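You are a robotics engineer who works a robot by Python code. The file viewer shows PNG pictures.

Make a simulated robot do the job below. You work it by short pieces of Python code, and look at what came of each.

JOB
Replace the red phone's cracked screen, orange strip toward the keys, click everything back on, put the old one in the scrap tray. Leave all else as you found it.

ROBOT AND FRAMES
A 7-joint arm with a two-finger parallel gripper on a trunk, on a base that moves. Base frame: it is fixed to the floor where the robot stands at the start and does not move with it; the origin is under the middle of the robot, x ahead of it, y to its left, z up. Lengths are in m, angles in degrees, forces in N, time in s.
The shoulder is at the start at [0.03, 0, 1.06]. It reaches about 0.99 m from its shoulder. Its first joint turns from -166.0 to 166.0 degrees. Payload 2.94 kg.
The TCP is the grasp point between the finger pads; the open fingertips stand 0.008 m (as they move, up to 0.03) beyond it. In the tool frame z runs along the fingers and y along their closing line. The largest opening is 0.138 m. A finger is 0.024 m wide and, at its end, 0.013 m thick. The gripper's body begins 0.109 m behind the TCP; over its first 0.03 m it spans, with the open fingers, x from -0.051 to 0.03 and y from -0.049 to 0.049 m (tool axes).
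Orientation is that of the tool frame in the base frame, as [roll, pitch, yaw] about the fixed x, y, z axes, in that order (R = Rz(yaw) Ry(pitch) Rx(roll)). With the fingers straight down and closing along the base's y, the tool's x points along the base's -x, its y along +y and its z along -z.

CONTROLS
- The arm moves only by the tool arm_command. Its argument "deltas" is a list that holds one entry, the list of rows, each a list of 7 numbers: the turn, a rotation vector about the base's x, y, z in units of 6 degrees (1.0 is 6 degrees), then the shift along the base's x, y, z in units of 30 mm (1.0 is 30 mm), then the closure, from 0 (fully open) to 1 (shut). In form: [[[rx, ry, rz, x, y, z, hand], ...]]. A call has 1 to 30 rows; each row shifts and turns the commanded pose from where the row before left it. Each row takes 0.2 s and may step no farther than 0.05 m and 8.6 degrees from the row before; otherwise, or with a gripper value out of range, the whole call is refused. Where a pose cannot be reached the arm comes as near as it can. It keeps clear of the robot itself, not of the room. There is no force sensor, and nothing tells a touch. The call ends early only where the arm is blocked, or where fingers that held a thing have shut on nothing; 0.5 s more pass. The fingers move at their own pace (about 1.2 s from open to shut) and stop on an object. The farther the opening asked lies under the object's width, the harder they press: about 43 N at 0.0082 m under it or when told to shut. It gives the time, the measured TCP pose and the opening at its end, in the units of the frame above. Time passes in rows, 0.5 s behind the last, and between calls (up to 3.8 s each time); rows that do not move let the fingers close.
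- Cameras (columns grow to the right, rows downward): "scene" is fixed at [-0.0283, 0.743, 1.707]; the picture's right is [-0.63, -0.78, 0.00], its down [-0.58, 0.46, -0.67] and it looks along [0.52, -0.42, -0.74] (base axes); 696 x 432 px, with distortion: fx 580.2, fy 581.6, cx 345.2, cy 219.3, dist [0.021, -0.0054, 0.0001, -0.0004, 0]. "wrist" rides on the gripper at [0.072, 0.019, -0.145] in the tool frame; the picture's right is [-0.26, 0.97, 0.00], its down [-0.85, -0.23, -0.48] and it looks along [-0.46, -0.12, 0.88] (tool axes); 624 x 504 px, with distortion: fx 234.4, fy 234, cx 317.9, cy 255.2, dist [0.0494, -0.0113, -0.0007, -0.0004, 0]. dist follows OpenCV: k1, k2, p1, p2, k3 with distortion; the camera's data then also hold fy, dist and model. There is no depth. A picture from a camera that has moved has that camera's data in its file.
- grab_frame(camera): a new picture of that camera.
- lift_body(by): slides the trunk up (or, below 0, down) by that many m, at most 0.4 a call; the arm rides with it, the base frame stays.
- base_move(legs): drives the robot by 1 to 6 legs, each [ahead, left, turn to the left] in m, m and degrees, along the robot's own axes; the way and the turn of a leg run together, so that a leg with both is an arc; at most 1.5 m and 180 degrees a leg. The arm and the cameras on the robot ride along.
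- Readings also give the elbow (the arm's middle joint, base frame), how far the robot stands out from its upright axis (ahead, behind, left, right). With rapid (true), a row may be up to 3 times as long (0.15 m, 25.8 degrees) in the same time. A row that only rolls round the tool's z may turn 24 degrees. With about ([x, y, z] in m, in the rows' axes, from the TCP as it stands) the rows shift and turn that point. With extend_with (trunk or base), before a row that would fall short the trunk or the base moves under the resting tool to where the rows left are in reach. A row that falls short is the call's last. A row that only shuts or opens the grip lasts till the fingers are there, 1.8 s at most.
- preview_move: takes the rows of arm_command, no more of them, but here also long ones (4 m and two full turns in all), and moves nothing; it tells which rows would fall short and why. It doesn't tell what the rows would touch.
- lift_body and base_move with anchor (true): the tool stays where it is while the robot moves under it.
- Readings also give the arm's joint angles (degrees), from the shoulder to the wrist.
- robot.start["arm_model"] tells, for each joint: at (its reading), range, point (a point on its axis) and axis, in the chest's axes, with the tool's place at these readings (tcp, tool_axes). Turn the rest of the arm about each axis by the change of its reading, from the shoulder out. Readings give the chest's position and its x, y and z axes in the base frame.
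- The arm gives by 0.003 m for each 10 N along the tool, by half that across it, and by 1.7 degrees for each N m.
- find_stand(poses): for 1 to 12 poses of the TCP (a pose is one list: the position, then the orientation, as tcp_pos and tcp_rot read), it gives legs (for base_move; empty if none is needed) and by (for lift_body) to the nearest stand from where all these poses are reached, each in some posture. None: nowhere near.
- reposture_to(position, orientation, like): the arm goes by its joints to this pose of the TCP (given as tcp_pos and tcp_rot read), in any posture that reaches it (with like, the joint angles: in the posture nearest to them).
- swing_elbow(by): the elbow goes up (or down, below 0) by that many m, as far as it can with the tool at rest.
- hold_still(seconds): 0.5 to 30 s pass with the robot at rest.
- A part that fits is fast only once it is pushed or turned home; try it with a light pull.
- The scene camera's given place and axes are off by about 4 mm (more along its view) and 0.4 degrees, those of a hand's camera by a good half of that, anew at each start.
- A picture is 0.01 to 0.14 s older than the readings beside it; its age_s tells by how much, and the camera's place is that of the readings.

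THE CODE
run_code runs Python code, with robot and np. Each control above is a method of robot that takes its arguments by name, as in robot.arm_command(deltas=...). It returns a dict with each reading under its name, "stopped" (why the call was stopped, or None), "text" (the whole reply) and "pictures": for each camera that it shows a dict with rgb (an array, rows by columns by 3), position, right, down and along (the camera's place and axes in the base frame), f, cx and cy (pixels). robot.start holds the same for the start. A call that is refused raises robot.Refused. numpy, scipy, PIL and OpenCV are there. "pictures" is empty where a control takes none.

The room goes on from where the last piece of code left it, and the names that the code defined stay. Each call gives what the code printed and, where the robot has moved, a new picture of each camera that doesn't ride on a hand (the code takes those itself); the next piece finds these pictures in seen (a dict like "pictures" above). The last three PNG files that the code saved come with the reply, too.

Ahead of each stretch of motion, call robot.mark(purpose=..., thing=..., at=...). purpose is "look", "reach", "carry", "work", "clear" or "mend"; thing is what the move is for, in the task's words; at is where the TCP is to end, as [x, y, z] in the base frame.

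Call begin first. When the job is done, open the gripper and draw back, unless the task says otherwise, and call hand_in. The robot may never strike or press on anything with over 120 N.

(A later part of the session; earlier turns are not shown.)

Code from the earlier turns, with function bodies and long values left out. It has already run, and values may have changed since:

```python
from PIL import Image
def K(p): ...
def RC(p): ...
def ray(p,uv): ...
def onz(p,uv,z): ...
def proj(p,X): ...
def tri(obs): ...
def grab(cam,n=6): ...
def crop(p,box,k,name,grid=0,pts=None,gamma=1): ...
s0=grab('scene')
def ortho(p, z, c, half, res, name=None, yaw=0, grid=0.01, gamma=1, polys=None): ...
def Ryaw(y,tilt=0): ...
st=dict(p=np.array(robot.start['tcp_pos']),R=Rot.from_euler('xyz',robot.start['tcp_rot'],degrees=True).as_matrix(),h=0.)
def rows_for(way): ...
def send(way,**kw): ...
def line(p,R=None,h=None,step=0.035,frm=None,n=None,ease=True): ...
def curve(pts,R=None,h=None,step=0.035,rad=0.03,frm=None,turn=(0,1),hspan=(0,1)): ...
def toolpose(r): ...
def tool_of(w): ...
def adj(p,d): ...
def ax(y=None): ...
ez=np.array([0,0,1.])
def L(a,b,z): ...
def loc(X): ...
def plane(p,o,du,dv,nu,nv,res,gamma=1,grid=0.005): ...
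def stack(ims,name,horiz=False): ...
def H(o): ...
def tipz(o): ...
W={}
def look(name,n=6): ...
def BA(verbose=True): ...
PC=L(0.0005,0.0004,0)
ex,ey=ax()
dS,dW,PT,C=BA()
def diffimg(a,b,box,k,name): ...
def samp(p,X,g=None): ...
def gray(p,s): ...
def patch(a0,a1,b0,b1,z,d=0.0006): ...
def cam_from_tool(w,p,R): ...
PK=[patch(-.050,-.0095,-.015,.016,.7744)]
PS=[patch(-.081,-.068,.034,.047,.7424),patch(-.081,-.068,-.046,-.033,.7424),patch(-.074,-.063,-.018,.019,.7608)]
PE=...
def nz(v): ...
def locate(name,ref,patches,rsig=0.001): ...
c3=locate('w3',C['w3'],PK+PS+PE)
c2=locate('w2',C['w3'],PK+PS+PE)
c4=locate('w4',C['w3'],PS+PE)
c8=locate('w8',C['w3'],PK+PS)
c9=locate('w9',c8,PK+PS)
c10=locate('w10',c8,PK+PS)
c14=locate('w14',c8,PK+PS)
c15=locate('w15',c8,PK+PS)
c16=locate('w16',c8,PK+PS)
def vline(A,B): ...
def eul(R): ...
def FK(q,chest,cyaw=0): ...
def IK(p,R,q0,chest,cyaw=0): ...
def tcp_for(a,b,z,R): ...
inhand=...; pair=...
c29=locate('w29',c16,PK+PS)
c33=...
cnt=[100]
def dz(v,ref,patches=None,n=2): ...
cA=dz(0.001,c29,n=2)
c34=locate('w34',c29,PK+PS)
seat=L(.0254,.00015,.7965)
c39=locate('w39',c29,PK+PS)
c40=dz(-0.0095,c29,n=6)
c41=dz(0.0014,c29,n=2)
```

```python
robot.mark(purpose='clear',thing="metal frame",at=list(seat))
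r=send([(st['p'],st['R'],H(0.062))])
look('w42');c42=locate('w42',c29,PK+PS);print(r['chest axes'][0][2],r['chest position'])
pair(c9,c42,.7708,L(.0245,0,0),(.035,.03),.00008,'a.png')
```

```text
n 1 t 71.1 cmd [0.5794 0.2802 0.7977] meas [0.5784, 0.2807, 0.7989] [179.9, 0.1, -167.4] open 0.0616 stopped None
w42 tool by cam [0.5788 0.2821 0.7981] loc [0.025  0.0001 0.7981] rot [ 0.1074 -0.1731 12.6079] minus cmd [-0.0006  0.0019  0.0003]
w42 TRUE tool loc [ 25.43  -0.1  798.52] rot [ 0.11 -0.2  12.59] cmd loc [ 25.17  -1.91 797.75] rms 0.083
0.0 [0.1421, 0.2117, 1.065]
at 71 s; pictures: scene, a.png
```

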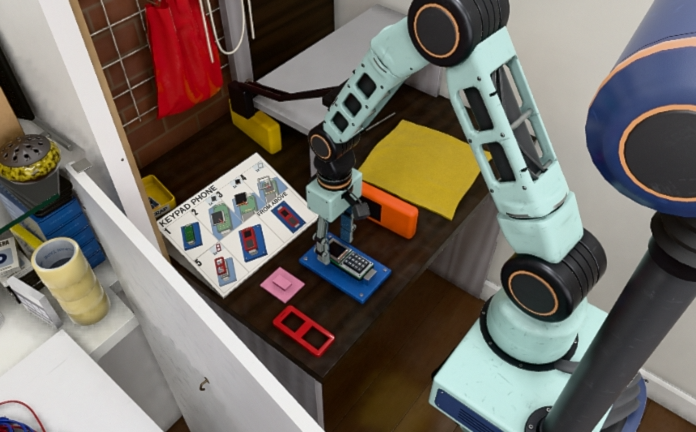

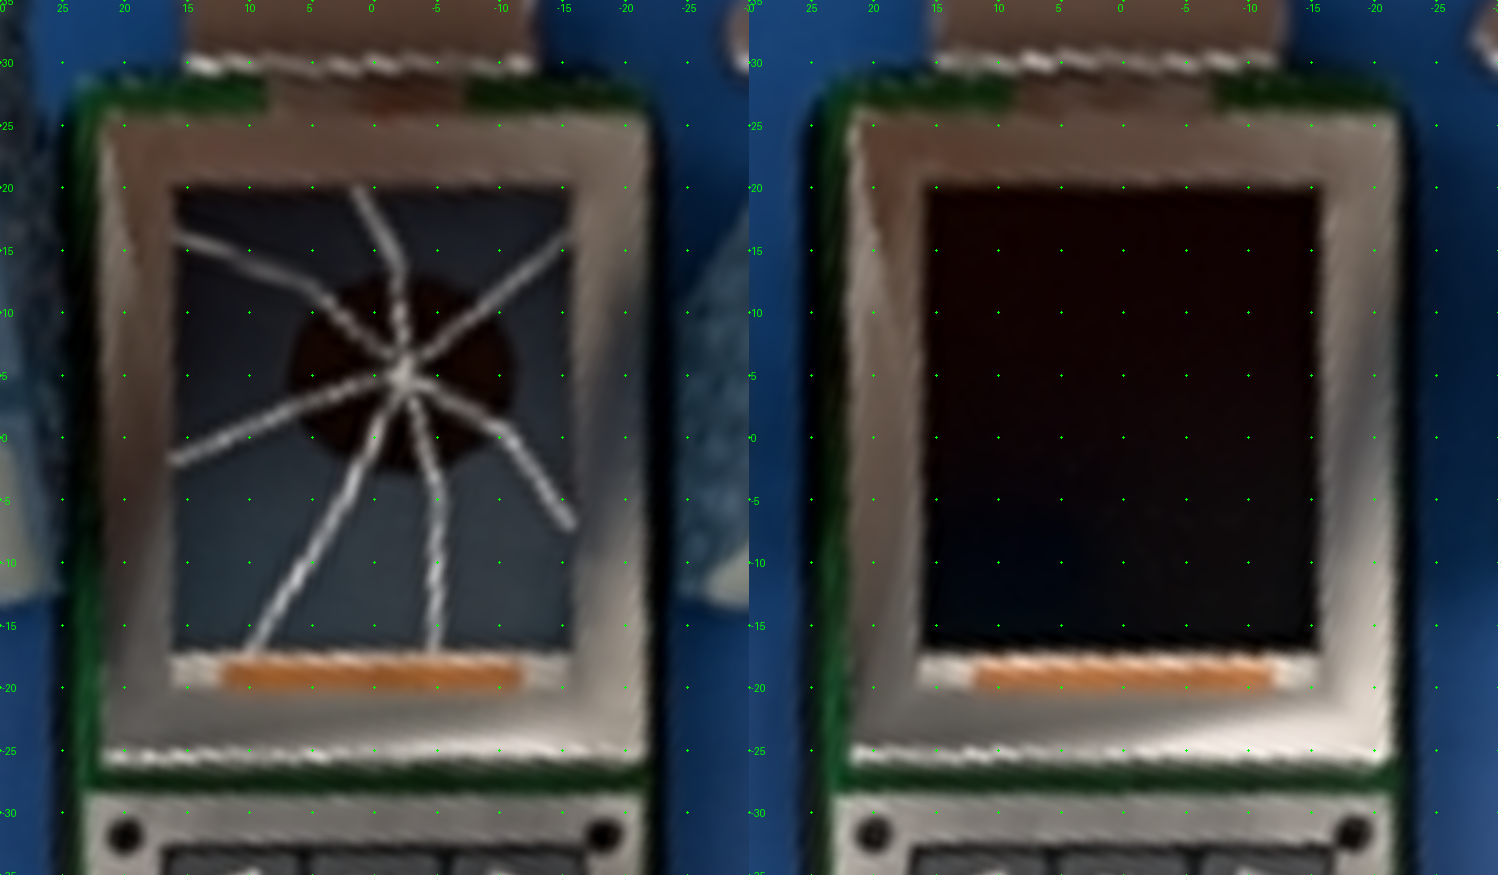

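```python
from scipy.ndimage import gaussian_filter1d
def edge(c,z,axis,pos,span,ch=None,w=0.0016):
    t=np.arange(-w,w,0.00004);s_=np.linspace(*span,40)
    T,S_=np.meshgrid(t+pos,s_)
    A,B=(T,S_) if axis=='a' else (S_,T)
    X=PC+A.reshape(-1,1)*ex+B.reshape(-1,1)*ey+ez*z
    im=c['rgb'].astype(np.float32);g=im.mean(2) if ch is None else im@np.array(ch,np.float32)
    v=samp(c,X,g).reshape(T.shape).mean(0);d=np.abs(gaussian_filter1d(v,8,order=1));i=d.argmax();m=np.clip(d-d[i]*.6,0,None)*(abs(t-t[i])<.0008)
    return round(1000*(pos+(m*t).sum()/m.sum()),2)
print('strip left/right edge, glass near edge')
for k,c in dict(c8=c8,c9=c9,c10=c10,c14=c14,c15=c15,c16=c16,c29=c29,c33=c33,cA=cA,c34=c34,c40=c40,c41=c41,c42=c42).items():
    l,r_=edge(c,.7697,'b',.012,(.005,.0062),[0,0,1]),edge(c,.7697,'b',-.012,(.005,.0062),[0,0,1])
    print(k,l,r_,round((l+r_)/2,2),edge(c,.7697,'a',.0079,(.0125,.015),w=.0011),edge(c,.7697,'a',.0079,(-.015,-.0125),w=.0011), edge(c,.7697,'a',.0452,(-.014,-.003),w=.001))
print('frame window')
for k,c in dict(c8=c8,c9=c9,c10=c10,c40=c40,c41=c41,c42=c42).items():
    print(k,[edge(c,.7708,'b',b,s_) for s_ in ((.009,.015),(.034,.039)) for b in (.016,-.016)],[edge(c,.7708,'a',.0446,s_) for s_ in ((.005,.014),(-.014,-.005))])
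```

```text
strip left/right edge, glass near edge
c8 12.15 -11.88 0.13 7.69 7.58 45.26
c9 12.24 -11.97 0.13 7.63 7.56 45.27
c10 12.28 -11.91 0.18 7.6 7.55 45.45
c14 12.18 -11.79 0.2 7.62 7.69 45.28
c15 12.13 -11.92 0.11 7.69 7.58 45.31
c16 11.9 -12.24 -0.17 7.57 7.48 45.16
c29 12.02 -12.3 -0.14 7.6 7.58 45.22
c33 11.94 -12.29 -0.17 7.83 7.83 45.43
cA 11.93 -12.37 -0.22 7.59 7.56 45.19
c34 11.9 -12.15 -0.12 7.5 7.46 44.89
c40 12.09 -12.1 -0.0 7.5 7.48 45.14
c41 12.08 -12.04 0.02 7.49 7.51 45.16
c42 11.98 -12.12 -0.07 7.54 7.55 45.25
frame window
c8 [np.float64(16.17), np.float64(-16.13), np.float64(16.17), np.float64(-15.94)] [np.float64(44.69), np.float64(44.68)]
c9 [np.float64(16.19), np.float64(-15.98), np.float64(16.08), np.float64(-15.9)] [np.float64(44.68), np.float64(44.69)]
c10 [np.float64(15.75), np.float64(-16.46), np.float64(15.99), np.float64(-15.92)] [np.float64(44.7), np.float64(44.97)]
c40 [np.float64(16.19), np.float64(-15.74), np.float64(16.05), np.float64(-15.83)] [np.float64(44.57), np.float64(44.53)]
c41 [np.float64(16.2), np.float64(-15.74), np.float64(16.07), np.float64(-15.84)] [np.float64(44.64), np.float64(44.55)]
c42 [np.float64(16.24), np.float64(-15.64), np.float64(16.15), np.float64(-15.82)] [np.float64(44.8), np.float64(44.67)]
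at 71 s; pictures: none, as the robot has not moved
```

```python
c7=locate('w7',C['w5'],PK+PS)
cp=W['w7']['p']+ex*0.0005
robot.mark(purpose='reach',thing="red phone's cover",at=list(cp))
off=ex*-0.0003+ey*0.0017+ez*0.0005;t=cp-off
way=curve([[*st['p'][:2],0.832],[*t[:2],0.828],t+ez*0.016],Ryaw(12.5),H(0.063),step=0.04,rad=0.035)
print(robot.preview_move(deltas=[rows_for(way)])['text'])
r=send(way)
look('w43',4);c43=locate('w43',c7,PK+PS)
d=cp-W['w43']['p'];print(d)
pair(c7,c43,.74,L(-.036,0.171,0),(.07,.045),.00013,'a.png')
```

```text
w7 TRUE tool loc [-35.8  170.96 761.4 ] rot [-0.08 -0.01 12.74] cmd loc [-36.9  171.12 761.5 ] rms 0.114
every row is in reach
n 9 t 73.3 cmd [0.4831 0.434  0.7769] meas [0.4825, 0.4329, 0.7764] [-180.0, 0.0, -167.4] open 0.0616 stopped None
w43 tool by cam [0.4818 0.4359 0.7768] loc [-0.0359  0.1714  0.7768] rot [ 0.0718  0.0127 12.5728] minus cmd [-0.0014  0.0019 -0.0001]
w43 TRUE tool loc [-34.97 170.08 777.21] rot [ 0.05  0.03 12.61] cmd loc [-35.   169.26 776.9 ] rms 0.132
[-0.0005  0.0008 -0.0158]
at 73 s; pictures: scene, a.png
```

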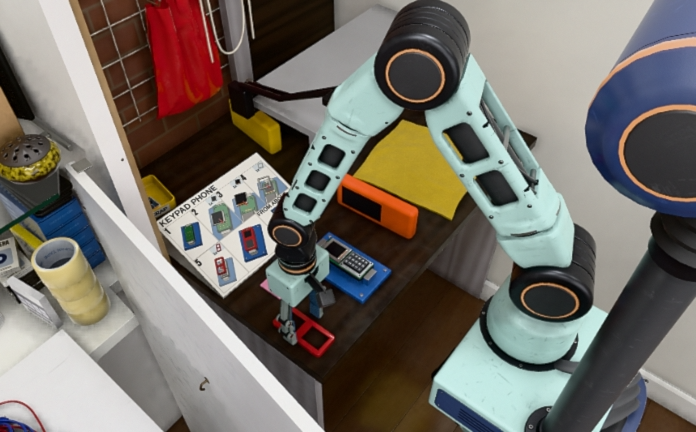

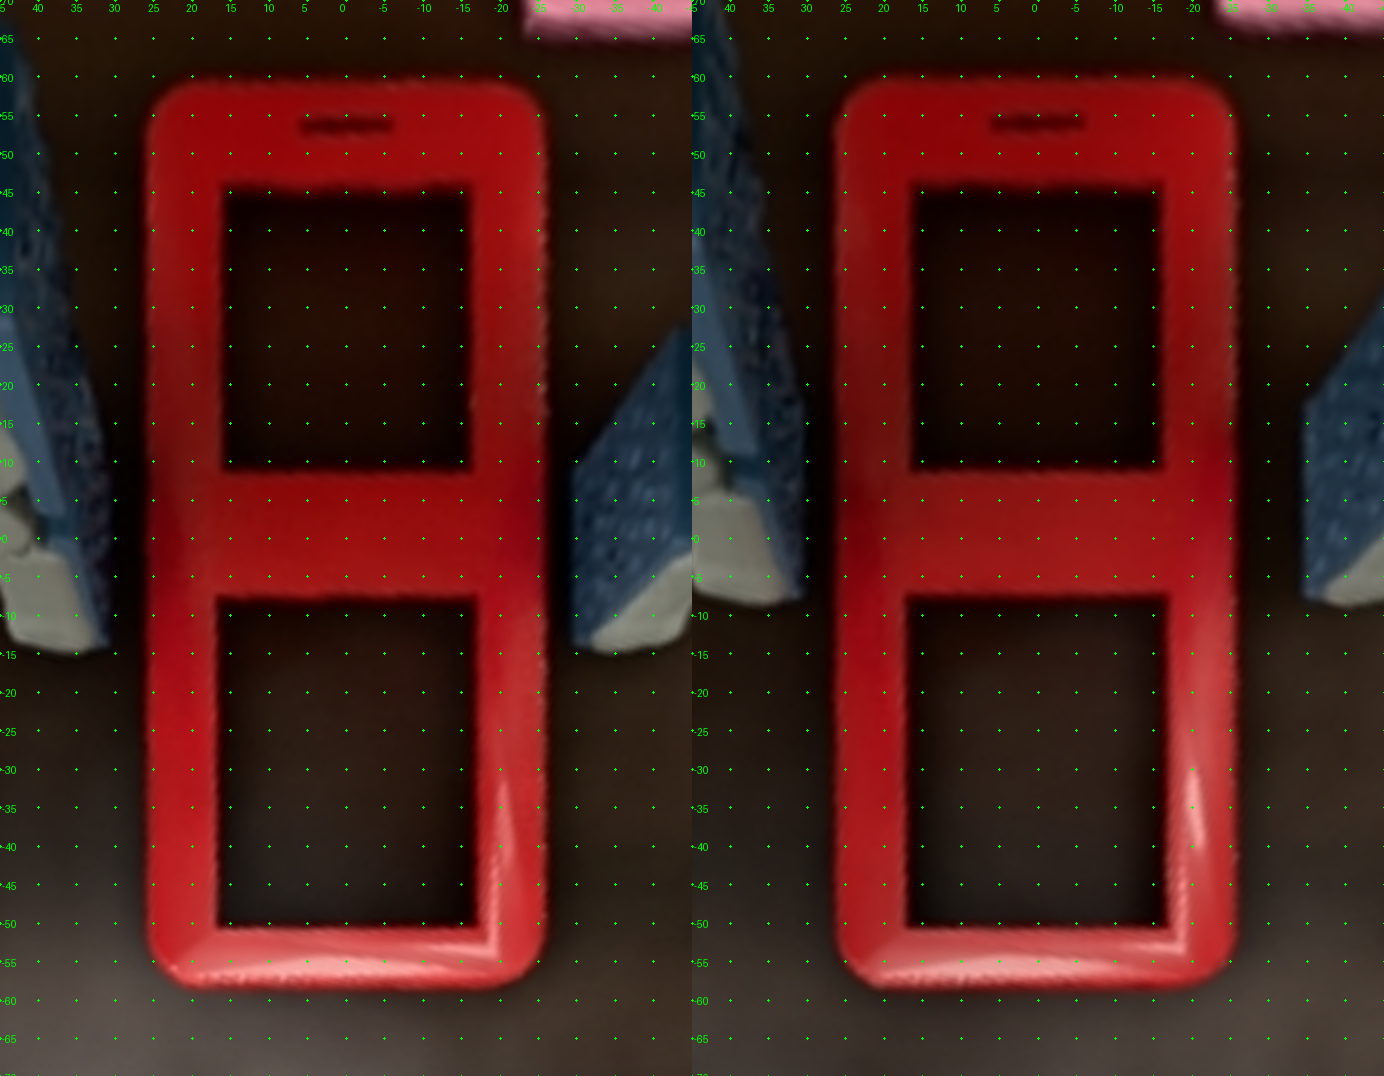

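```python
p=st['p']+d
way=line(p,h=H(0.058),n=4)+[(p,st['R'],H(0.055)),(p,st['R'],H(0.0445))]
r=send(way)
look('w44',4);c44=locate('w44',c7,PK+PS)
def coveredges(c,z=.7733):
    ch=[1,-.5,-.5]
    o=dict(kN=edge(c,z,'a',-.0518,(-.012,.012),ch,.0025),kF=edge(c,z,'a',-.0085,(-.012,.012),ch,.0025),sN=edge(c,z,'a',.0076,(-.012,.012),ch,.0025),sF=edge(c,z,'a',.0445,(-.012,.012),ch,.0025),
    kL=edge(c,z,'b',.017,(-.048,-.03),ch,.0025),kR=edge(c,z,'b',-.0165,(-.048,-.03),ch,.0025),sL=edge(c,z,'b',.0165,(.025,.042),ch,.0025),sR=edge(c,z,'b',-.0155,(.025,.042),ch,.0025))
    print({k:float(v) for k,v in o.items()},'a %.2f bk %.2f bs %.2f'%((o['kN']+o['kF']+o['sN']+o['sF'])/4,(o['kL']+o['kR'])/2,(o['sL']+o['sR'])/2))
for c in (c2,c3,inhand('w4',c3),inhand('w6',c3),inhand('w44',c3)): coveredges(c)
```

```text
n 6 t 75.1 cmd [0.4826 0.4348 0.7611] meas [0.4822, 0.4351, 0.7623] [-180.0, 0.0, -167.4] open 0.052 stopped None
w44 tool by cam [0.481  0.4359 0.761 ] loc [-0.0366  0.1716  0.761 ] rot [ 0.044  -0.0411 12.5944] minus cmd [-0.0016  0.0011 -0.    ]
w44 TRUE tool loc [-34.75 171.67 761.42] rot [ 0.03 -0.01 12.62] cmd loc [-35.32 170.13 761.09] rms 0.097
{'kN': -51.74, 'kF': -8.53, 'sN': 7.58, 'sF': 44.24, 'kL': 17.41, 'kR': -16.42, 'sL': 16.69, 'sR': -15.56} a -2.11 bk 0.49 bs 0.57
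{'kN': -51.74, 'kF': -8.55, 'sN': 7.54, 'sF': 44.24, 'kL': 17.37, 'kR': -16.44, 'sL': 16.73, 'sR': -15.56} a -2.13 bk 0.46 bs 0.58
{'kN': -51.81, 'kF': -8.88, 'sN': 7.54, 'sF': 44.52, 'kL': 17.5, 'kR': -16.34, 'sL': 16.79, 'sR': -15.8} a -2.16 bk 0.58 bs 0.49
{'kN': -51.84, 'kF': -9.03, 'sN': 7.57, 'sF': 44.29, 'kL': 17.46, 'kR': -16.26, 'sL': 16.75, 'sR': -15.65} a -2.25 bk 0.60 bs 0.55
{'kN': -52.76, 'kF': -9.8, 'sN': 6.73, 'sF': 43.41, 'kL': 17.47, 'kR': -16.25, 'sL': 16.7, 'sR': -15.7} a -3.11 bk 0.61 bs 0.50
at 75 s; pictures: scene
```

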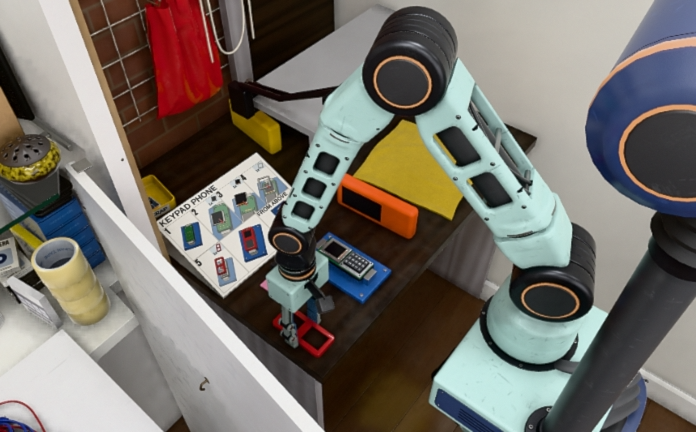

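```python
seat=L(-.00018,.00056,.7953)
robot.mark(purpose='carry',thing="red phone's cover",at=list(seat))
off=ex*0.0002+ey*0.002+ez*0.001;t=seat-off
way=curve([[*st['p'][:2],0.834],[*t[:2],0.838],t+ez*0.02],Ryaw(12.64),step=0.035,rad=0.03)
way+=line(t+ez*0.015,frm=way[-1],n=2,ease=False)
r=send(way)
look('w45');c45=locate('w45',c4,PS+PE);coveredges(inhand('w45',c3))
PK2=[patch(-.044,-.0095,-.0145,.015,.7744)]
c45=locate('w45',c4,PS+PE+PK2)
crop(c45,(225,90,425,330),4,'a.png');a=Image.open('a.png').copy();crop(c4,(225,90,425,330),4,'a.png');stack([Image.open('a.png').copy(),a],'a.png',True)
```

```text
n 13 t 78.0 cmd [0.5544 0.2751 0.8093] meas [0.5532, 0.2762, 0.8095] [-180.0, 0.0, -167.4] open 0.052 stopped None
w45 tool by cam [0.5537 0.2758 0.808 ] loc [-0.0009 -0.0005  0.808 ] rot [-0.0136  0.0722 12.6429] minus cmd [-0.0007  0.0008 -0.0013]
w45 TRUE tool loc [ -0.53  -0.01 808.12] rot [-0.05  0.07 12.64] cmd loc [ -0.38  -1.44 809.3 ] rms 0.389
{'kN': -52.71, 'kF': -9.71, 'sN': 6.77, 'sF': 43.64, 'kL': 17.47, 'kR': -16.29, 'sL': 16.74, 'sR': -15.92} a -3.00 bk 0.59 bs 0.41
w45 TRUE tool loc [ -0.48  -0.1  808.64] rot [ 0.    0.07 12.62] cmd loc [ -0.38  -1.44 809.3 ] rms 0.328
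at 78 s; pictures: scene, a.png
```

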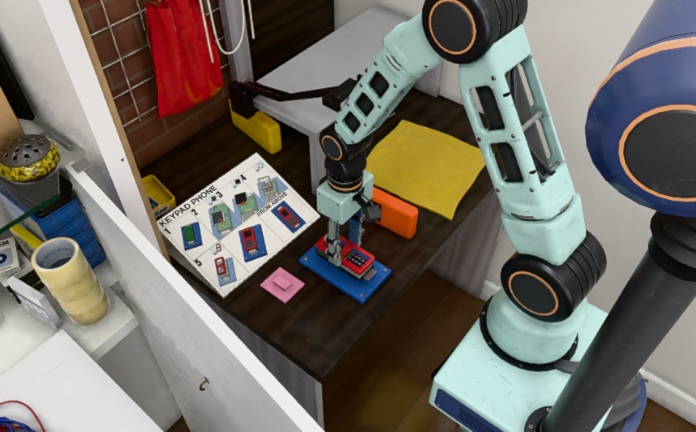

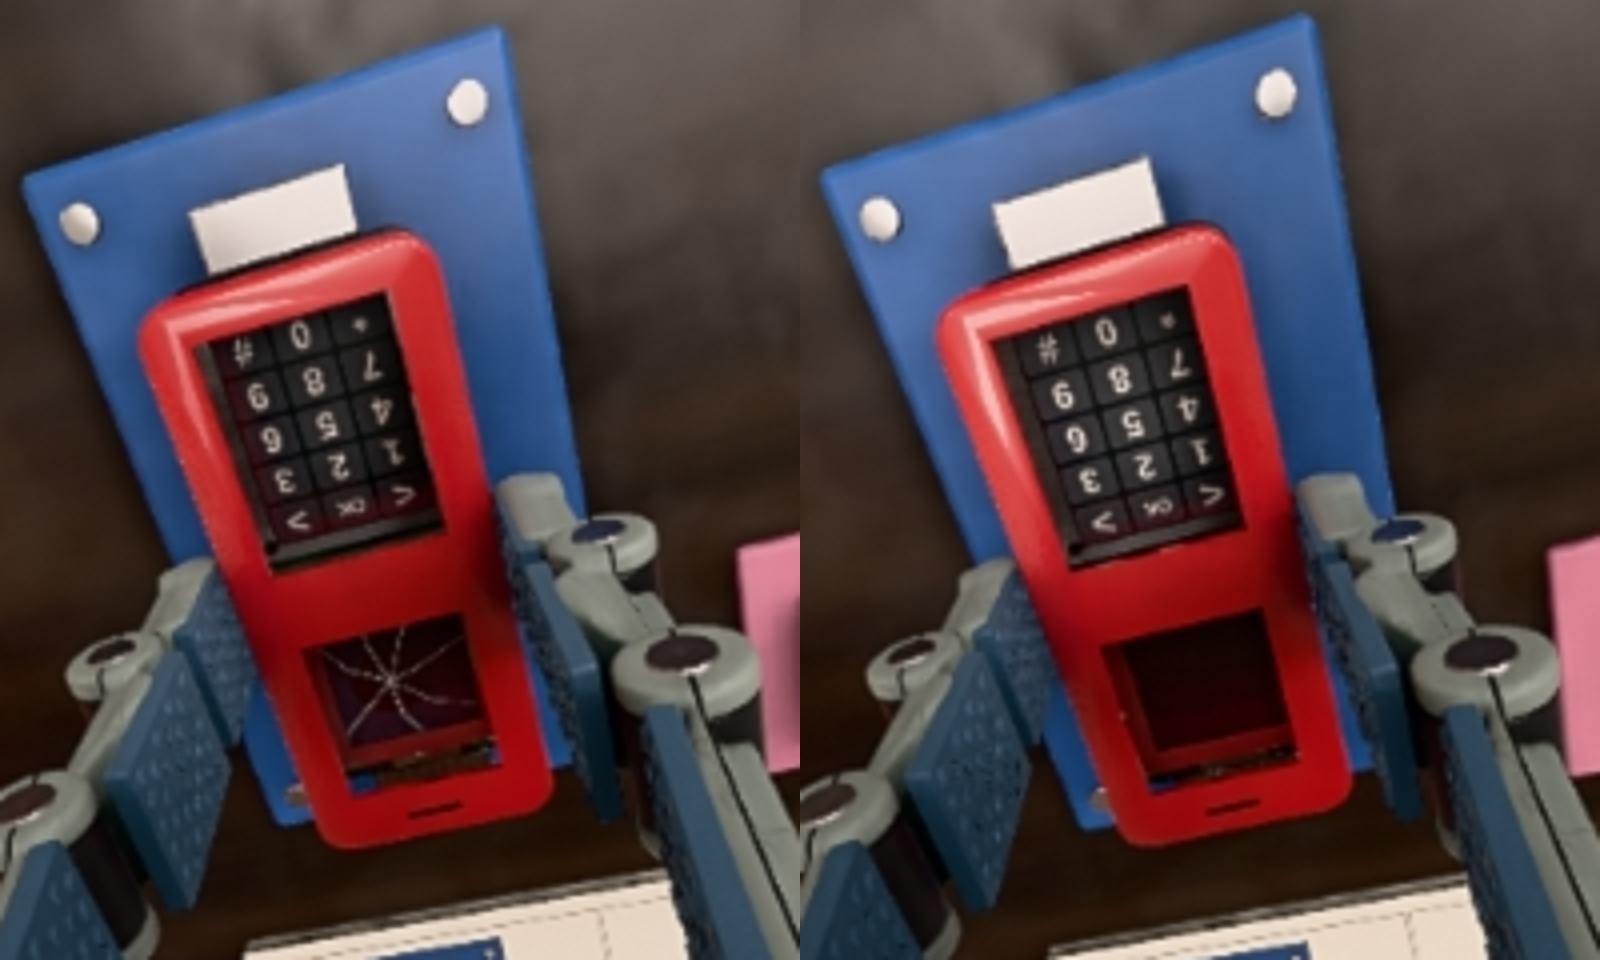

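```python
d=seat+ez*0.006-W['w45']['p']
r=send(line(st['p']+d,Ryaw(12.72),n=4,ease=False))
look('w46',4);c46=locate('w46',c45,PS+PE+PK2);c46=locate('w46',c3,PS+PE+PK2);print(r['chest axes'][0][2])
```

```text
n 4 t 79.1 cmd [0.5545 0.2758 0.802 ] meas [0.5524, 0.2758, 0.8006] [-180.0, 0.0, -167.4] open 0.052 stopped None
w46 tool by cam [0.5531 0.2769 0.8027] loc [-0.0012  0.0007  0.8027] rot [-0.0055 -0.1055 12.6127] minus cmd [-0.0014  0.0012  0.0008]
w46 TRUE tool loc [ -0.71   0.72 802.19] rot [ 0.02 -0.11 12.58] cmd loc [ -0.08  -0.78 801.96] rms 0.205
w46 TRUE tool loc [ -0.82   0.53 802.14] rot [ 0.1  -0.16 12.52] cmd loc [ -0.08  -0.78 801.96] rms 0.342
-0.0001
at 79 s; pictures: scene
```

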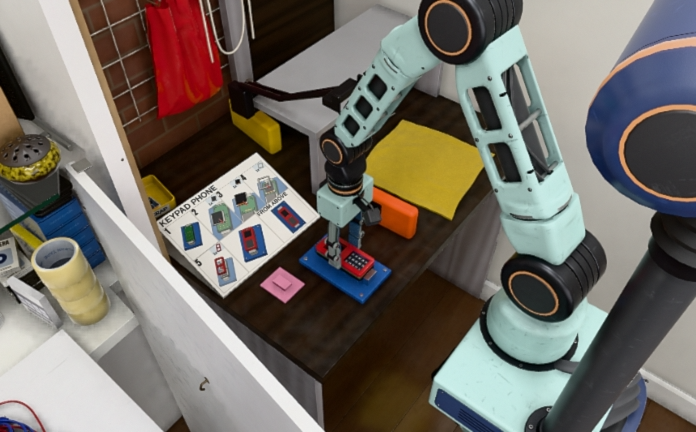

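```python
p=st['p']+ex*0.0004
way=line(p-ez*0.0015,Ryaw(12.79),n=1);way+=line(p-ez*0.0048,frm=way[-1],n=2,ease=False)
r=send(way)
look('w47',4);c47=locate('w47',c3,PS+PE+PK2);print(r['chest axes'][0][2]);coveredges(inhand('w47',c3))
```

```text
n 3 t 79.9 cmd [0.5549 0.2758 0.7972] meas [0.5536, 0.2768, 0.7973] [-180.0, -0.1, -167.5] open 0.052 stopped None
w47 tool by cam [0.5534 0.2773 0.7975] loc [-0.0008  0.0009  0.7975] rot [ 0.0315  0.0531 12.5763] minus cmd [-0.0015  0.0014  0.0004]
w47 TRUE tool loc [  0.01   0.86 797.69] rot [ 0.14  0.   12.49] cmd loc [  0.32  -0.78 797.16] rms 0.316
0.0001
{'kN': -52.69, 'kF': -9.78, 'sN': 6.79, 'sF': 44.16, 'kL': 17.41, 'kR': -16.3, 'sL': 16.61, 'sR': -15.53} a -2.88 bk 0.55 bs 0.54
at 80 s; pictures: scene
```

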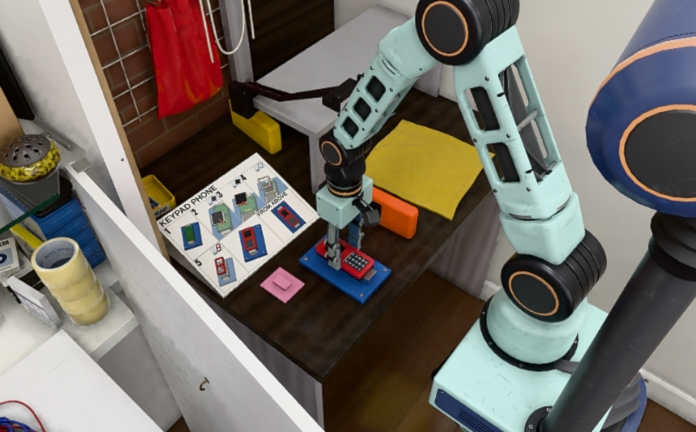

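```python
robot.mark(purpose='work',thing="red phone's cover",at=list(seat))
c48=dz(-0.0105,c3,PS+PE+PK,n=7)
coveredges(c48);coveredges(c3);coveredges(inhand('w%d'%cnt[0],c3))
pair(c3,c48,.7733,L(0,0,0),(.07,.045),.00013,'a.png')
```

```text
n 7 t 81.6 cmd [0.5549 0.2758 0.7867] meas [0.5544, 0.2764, 0.795] [-180.0, 0.0, -167.4] open 0.052 stopped None
w107 TRUE tool loc [ -0.28   0.23 794.65] rot [ 0.16 -0.06 12.56] cmd loc [  0.32  -0.78 786.66] rms 0.303
   flex 0.0019 -0.0018 [0.1395, 0.2114, 1.0651]
{'kN': -51.85, 'kF': -8.72, 'sN': 7.36, 'sF': 44.47, 'kL': 17.3, 'kR': -16.43, 'sL': 16.18, 'sR': -15.92} a -2.19 bk 0.44 bs 0.13
{'kN': -51.74, 'kF': -8.55, 'sN': 7.54, 'sF': 44.24, 'kL': 17.37, 'kR': -16.44, 'sL': 16.73, 'sR': -15.56} a -2.13 bk 0.46 bs 0.58
{'kN': -52.62, 'kF': -9.33, 'sN': 6.77, 'sF': 43.91, 'kL': 17.5, 'kR': -16.41, 'sL': 16.55, 'sR': -15.68} a -2.82 bk 0.54 bs 0.44
at 82 s; pictures: scene, a.png
```

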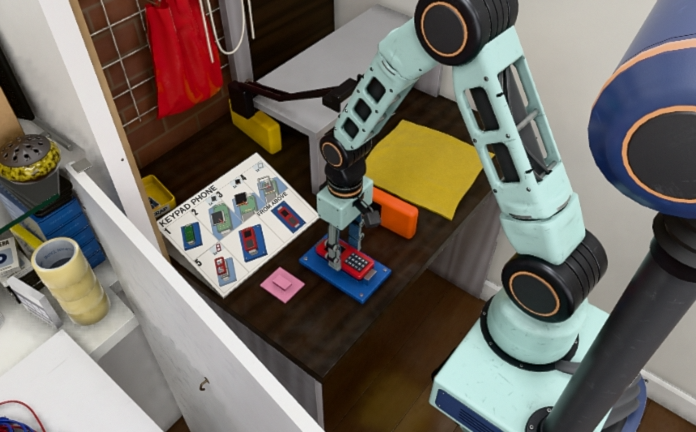

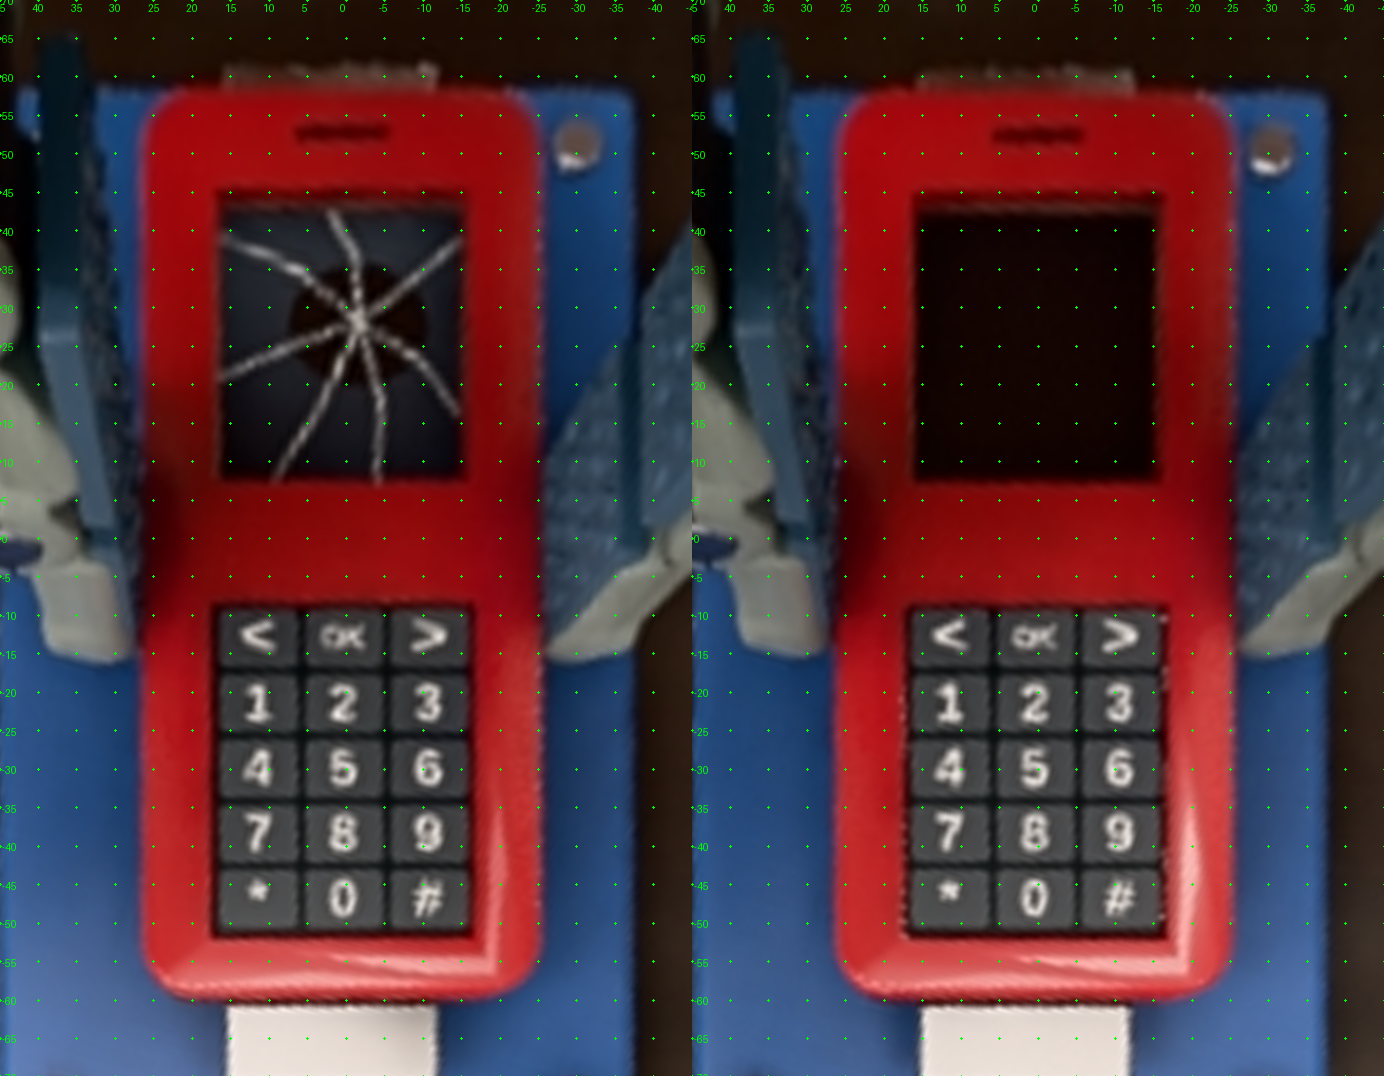

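```python
c49=dz(0.0094,c48,PS+PE+PK,n=7)
```

```text
n 7 t 83.3 cmd [0.5549 0.2758 0.7961] meas [0.5544, 0.2764, 0.795] [-180.0, 0.0, -167.4] open 0.052 stopped None
w108 TRUE tool loc [ -0.25   0.31 794.67] rot [ 0.06  0.01 12.59] cmd loc [  0.32  -0.78 796.06] rms 0.033
   flex -0.0001 0.0002 [0.1418, 0.21, 1.0662]
at 83 s; pictures: scene
```

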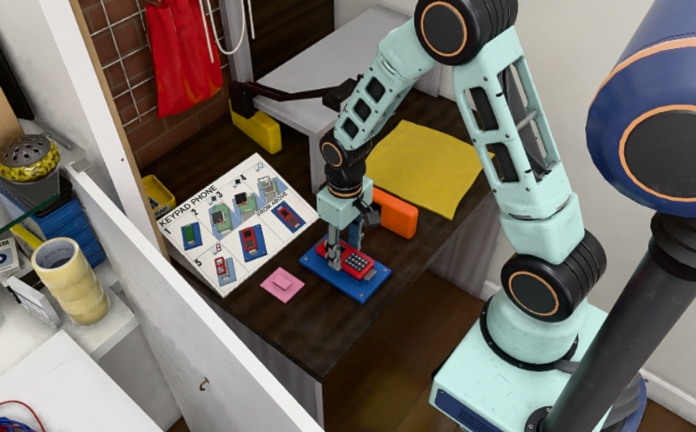

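```python
robot.mark(purpose='clear',thing="red phone's cover",at=list(L(-.01,.03,.96)))
r=send([(st['p'],st['R'],H(0.07))])
look('w50');c50=locate('w50',c49,PS+PE+PK);print(r['chest axes'][0][2])
coveredges(c50);coveredges(c2)
pair(c2,c50,.7733,L(0,0,0),(.07,.045),.00013,'a.png')
```

```text
n 1 t 84.1 cmd [0.5549 0.2758 0.7961] meas [0.5543, 0.2766, 0.7961] [-180.0, 0.0, -167.4] open 0.0701 stopped None
w50 tool by cam [0.5543 0.2782 0.7955] loc [0.0002 0.0016 0.7955] rot [ 0.1121 -0.0858 12.5428] minus cmd [-0.0006  0.0024 -0.0006]
w50 TRUE tool loc [  0.75   1.14 796.05] rot [ 0.06 -0.06 12.57] cmd loc [  0.32  -0.78 796.06] rms 0.108
0.0
{'kN': -51.85, 'kF': -8.71, 'sN': 7.43, 'sF': 44.35, 'kL': 17.38, 'kR': -16.41, 'sL': 16.25, 'sR': -15.87} a -2.20 bk 0.48 bs 0.19
{'kN': -51.74, 'kF': -8.53, 'sN': 7.58, 'sF': 44.24, 'kL': 17.41, 'kR': -16.42, 'sL': 16.69, 'sR': -15.56} a -2.11 bk 0.49 bs 0.57
at 84 s; pictures: scene, a.png
```

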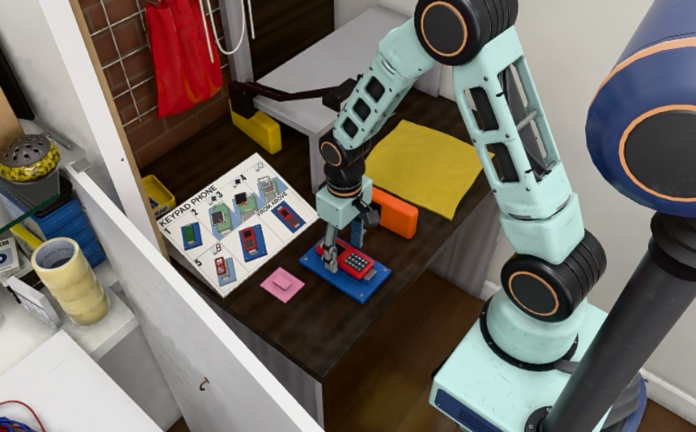

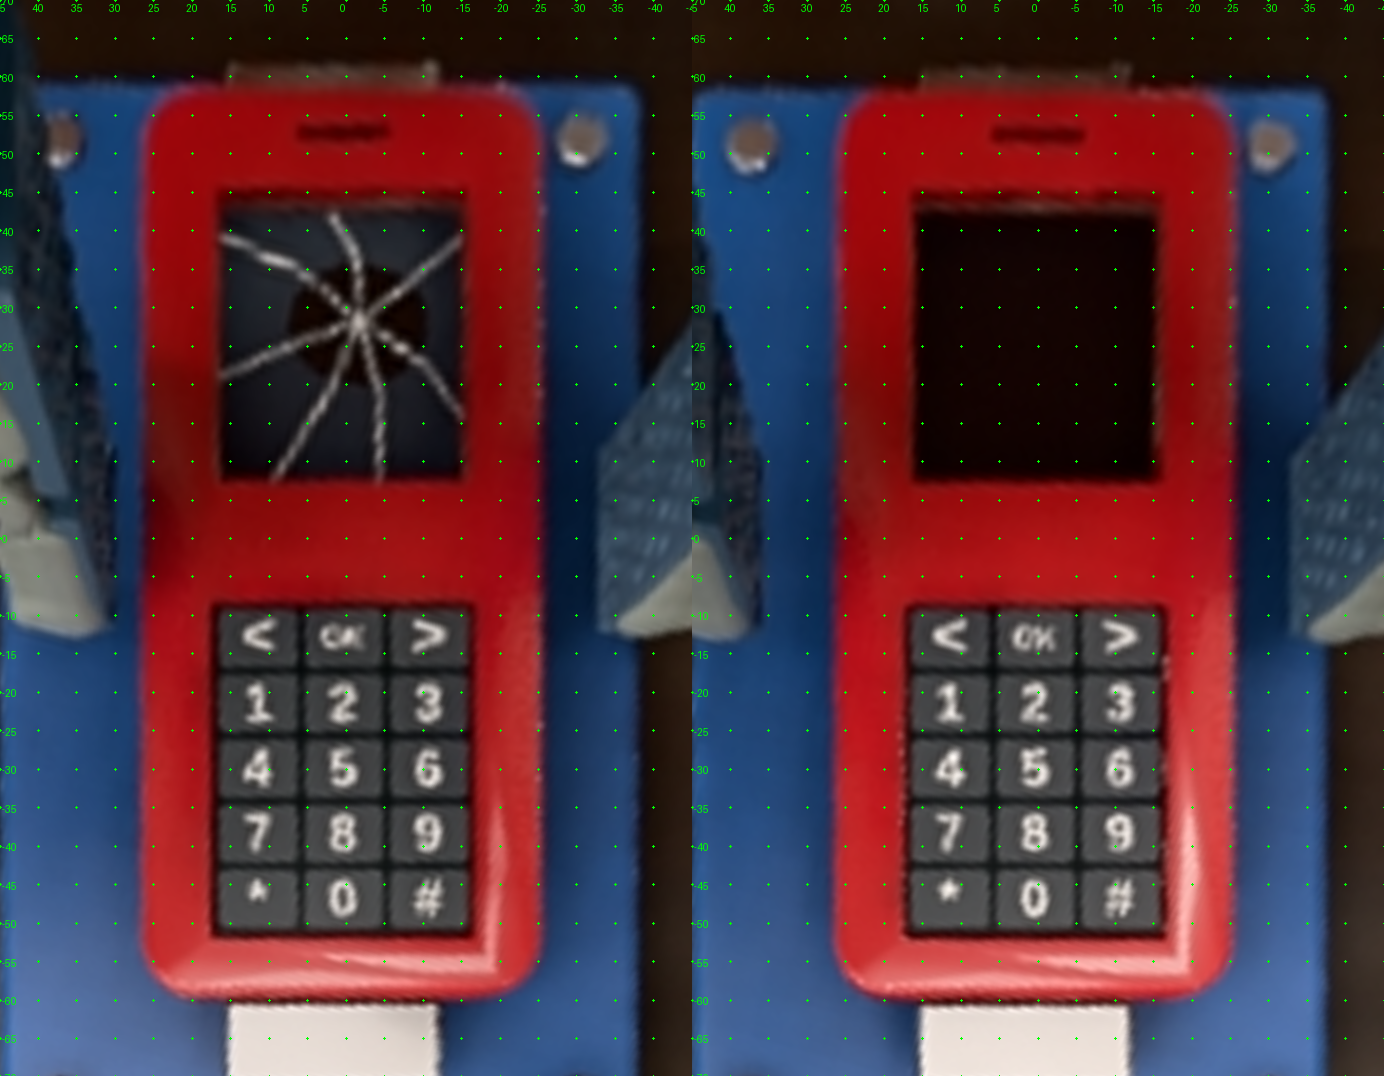

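```python
way=curve([st['p']+ez*0.07,L(-.01,.03,.96)],h=0.,step=0.04,rad=0.04,hspan=(.1,.9))
print(robot.preview_move(deltas=[rows_for(way)])['text'])
r=send(way)
w51=look('w51');crop(w51,(0,0,624,504),2,'a.png')
sE=grab('scene')
crop(s0,(120,60,500,330),2.2,'b.png');a=Image.open('b.png').copy();crop(sE,(120,60,500,330),2.2,'b.png');stack([a,Image.open('b.png').copy()],'b.png',True)
crop(s0,(125,160,195,230),9,'c.png',gamma=.7);a=Image.open('c.png').copy();crop(sE,(125,160,195,230),9,'c.png',gamma=.7);stack([a,Image.open('c.png').copy()],'c.png',True)
```

```text
every row is in reach
n 6 t 85.7 cmd [0.5381 0.3036 0.96  ] meas [0.5372, 0.3045, 0.962] [179.9, 0.0, -167.4] open 0.1376 stopped None
w51 tool by cam [0.5363 0.3055 0.962 ] loc [-0.0114  0.0323  0.962 ] rot [ 0.064   0.2988 12.5775] minus cmd [-0.0018  0.0019  0.002 ]
at 86 s; pictures: scene, a.png, b.png, c.png
```

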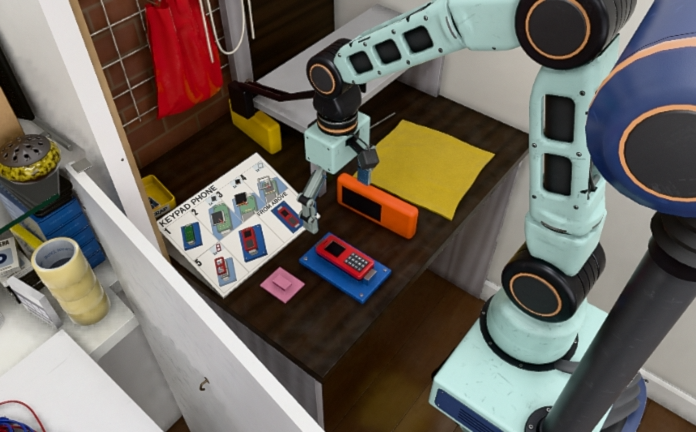

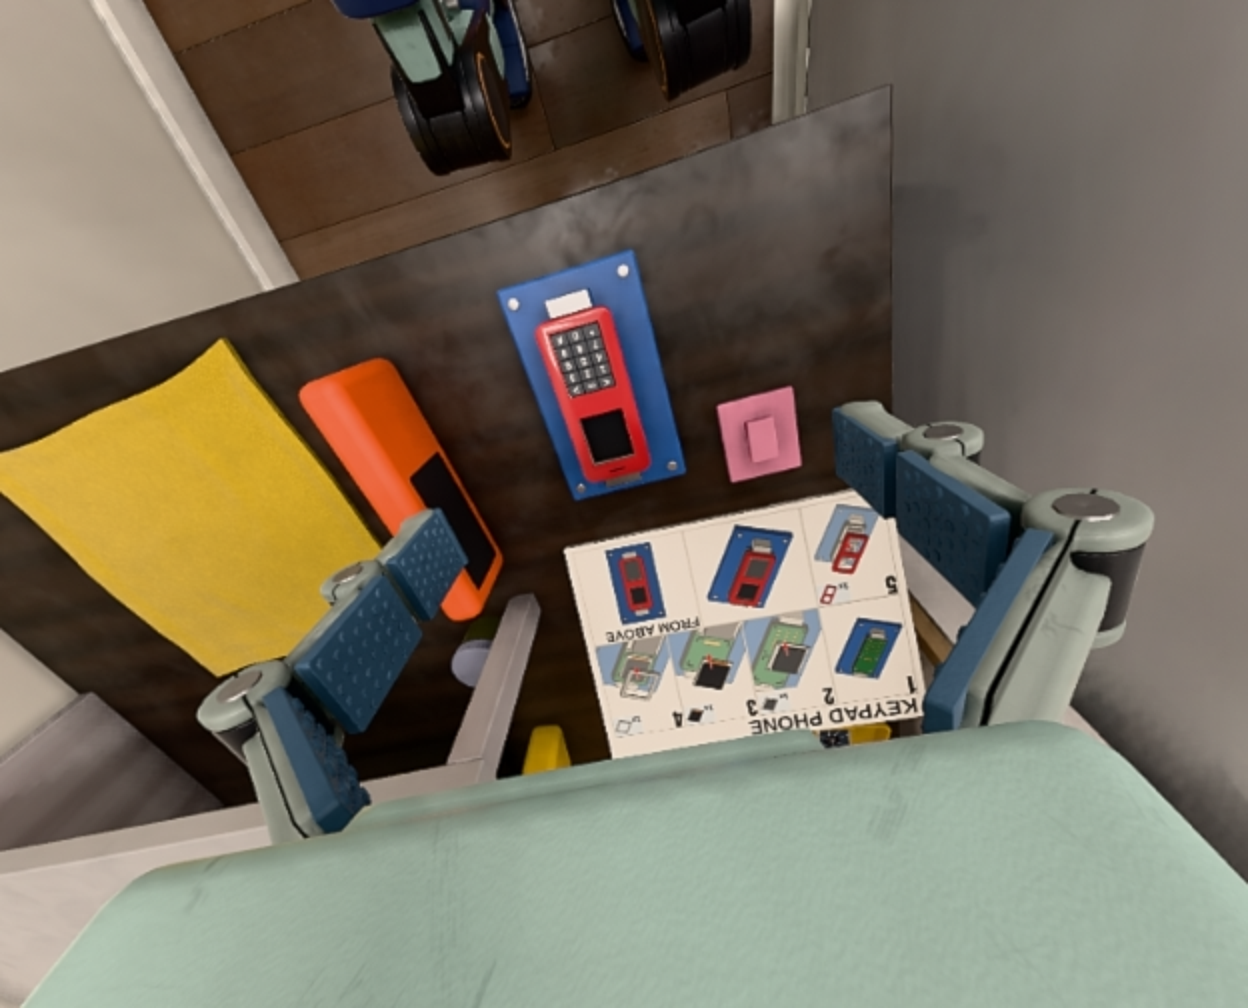

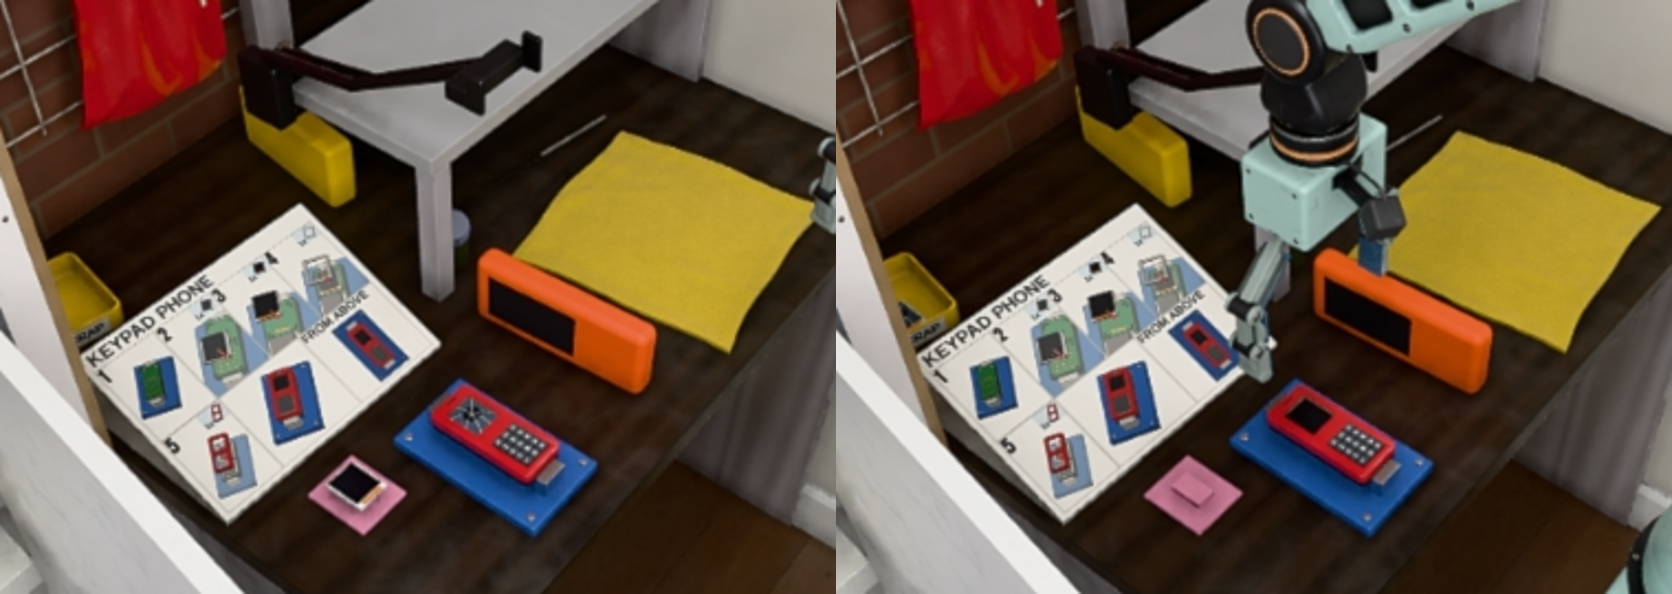

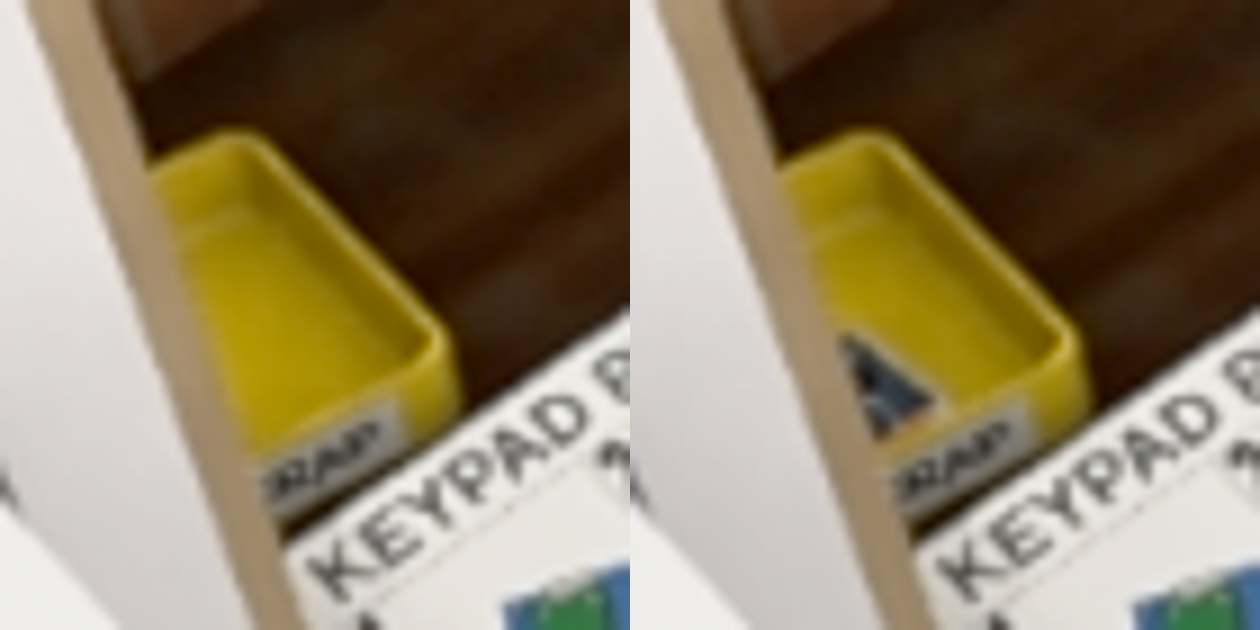

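Request:
hand_in()

```text
Handed in.
```

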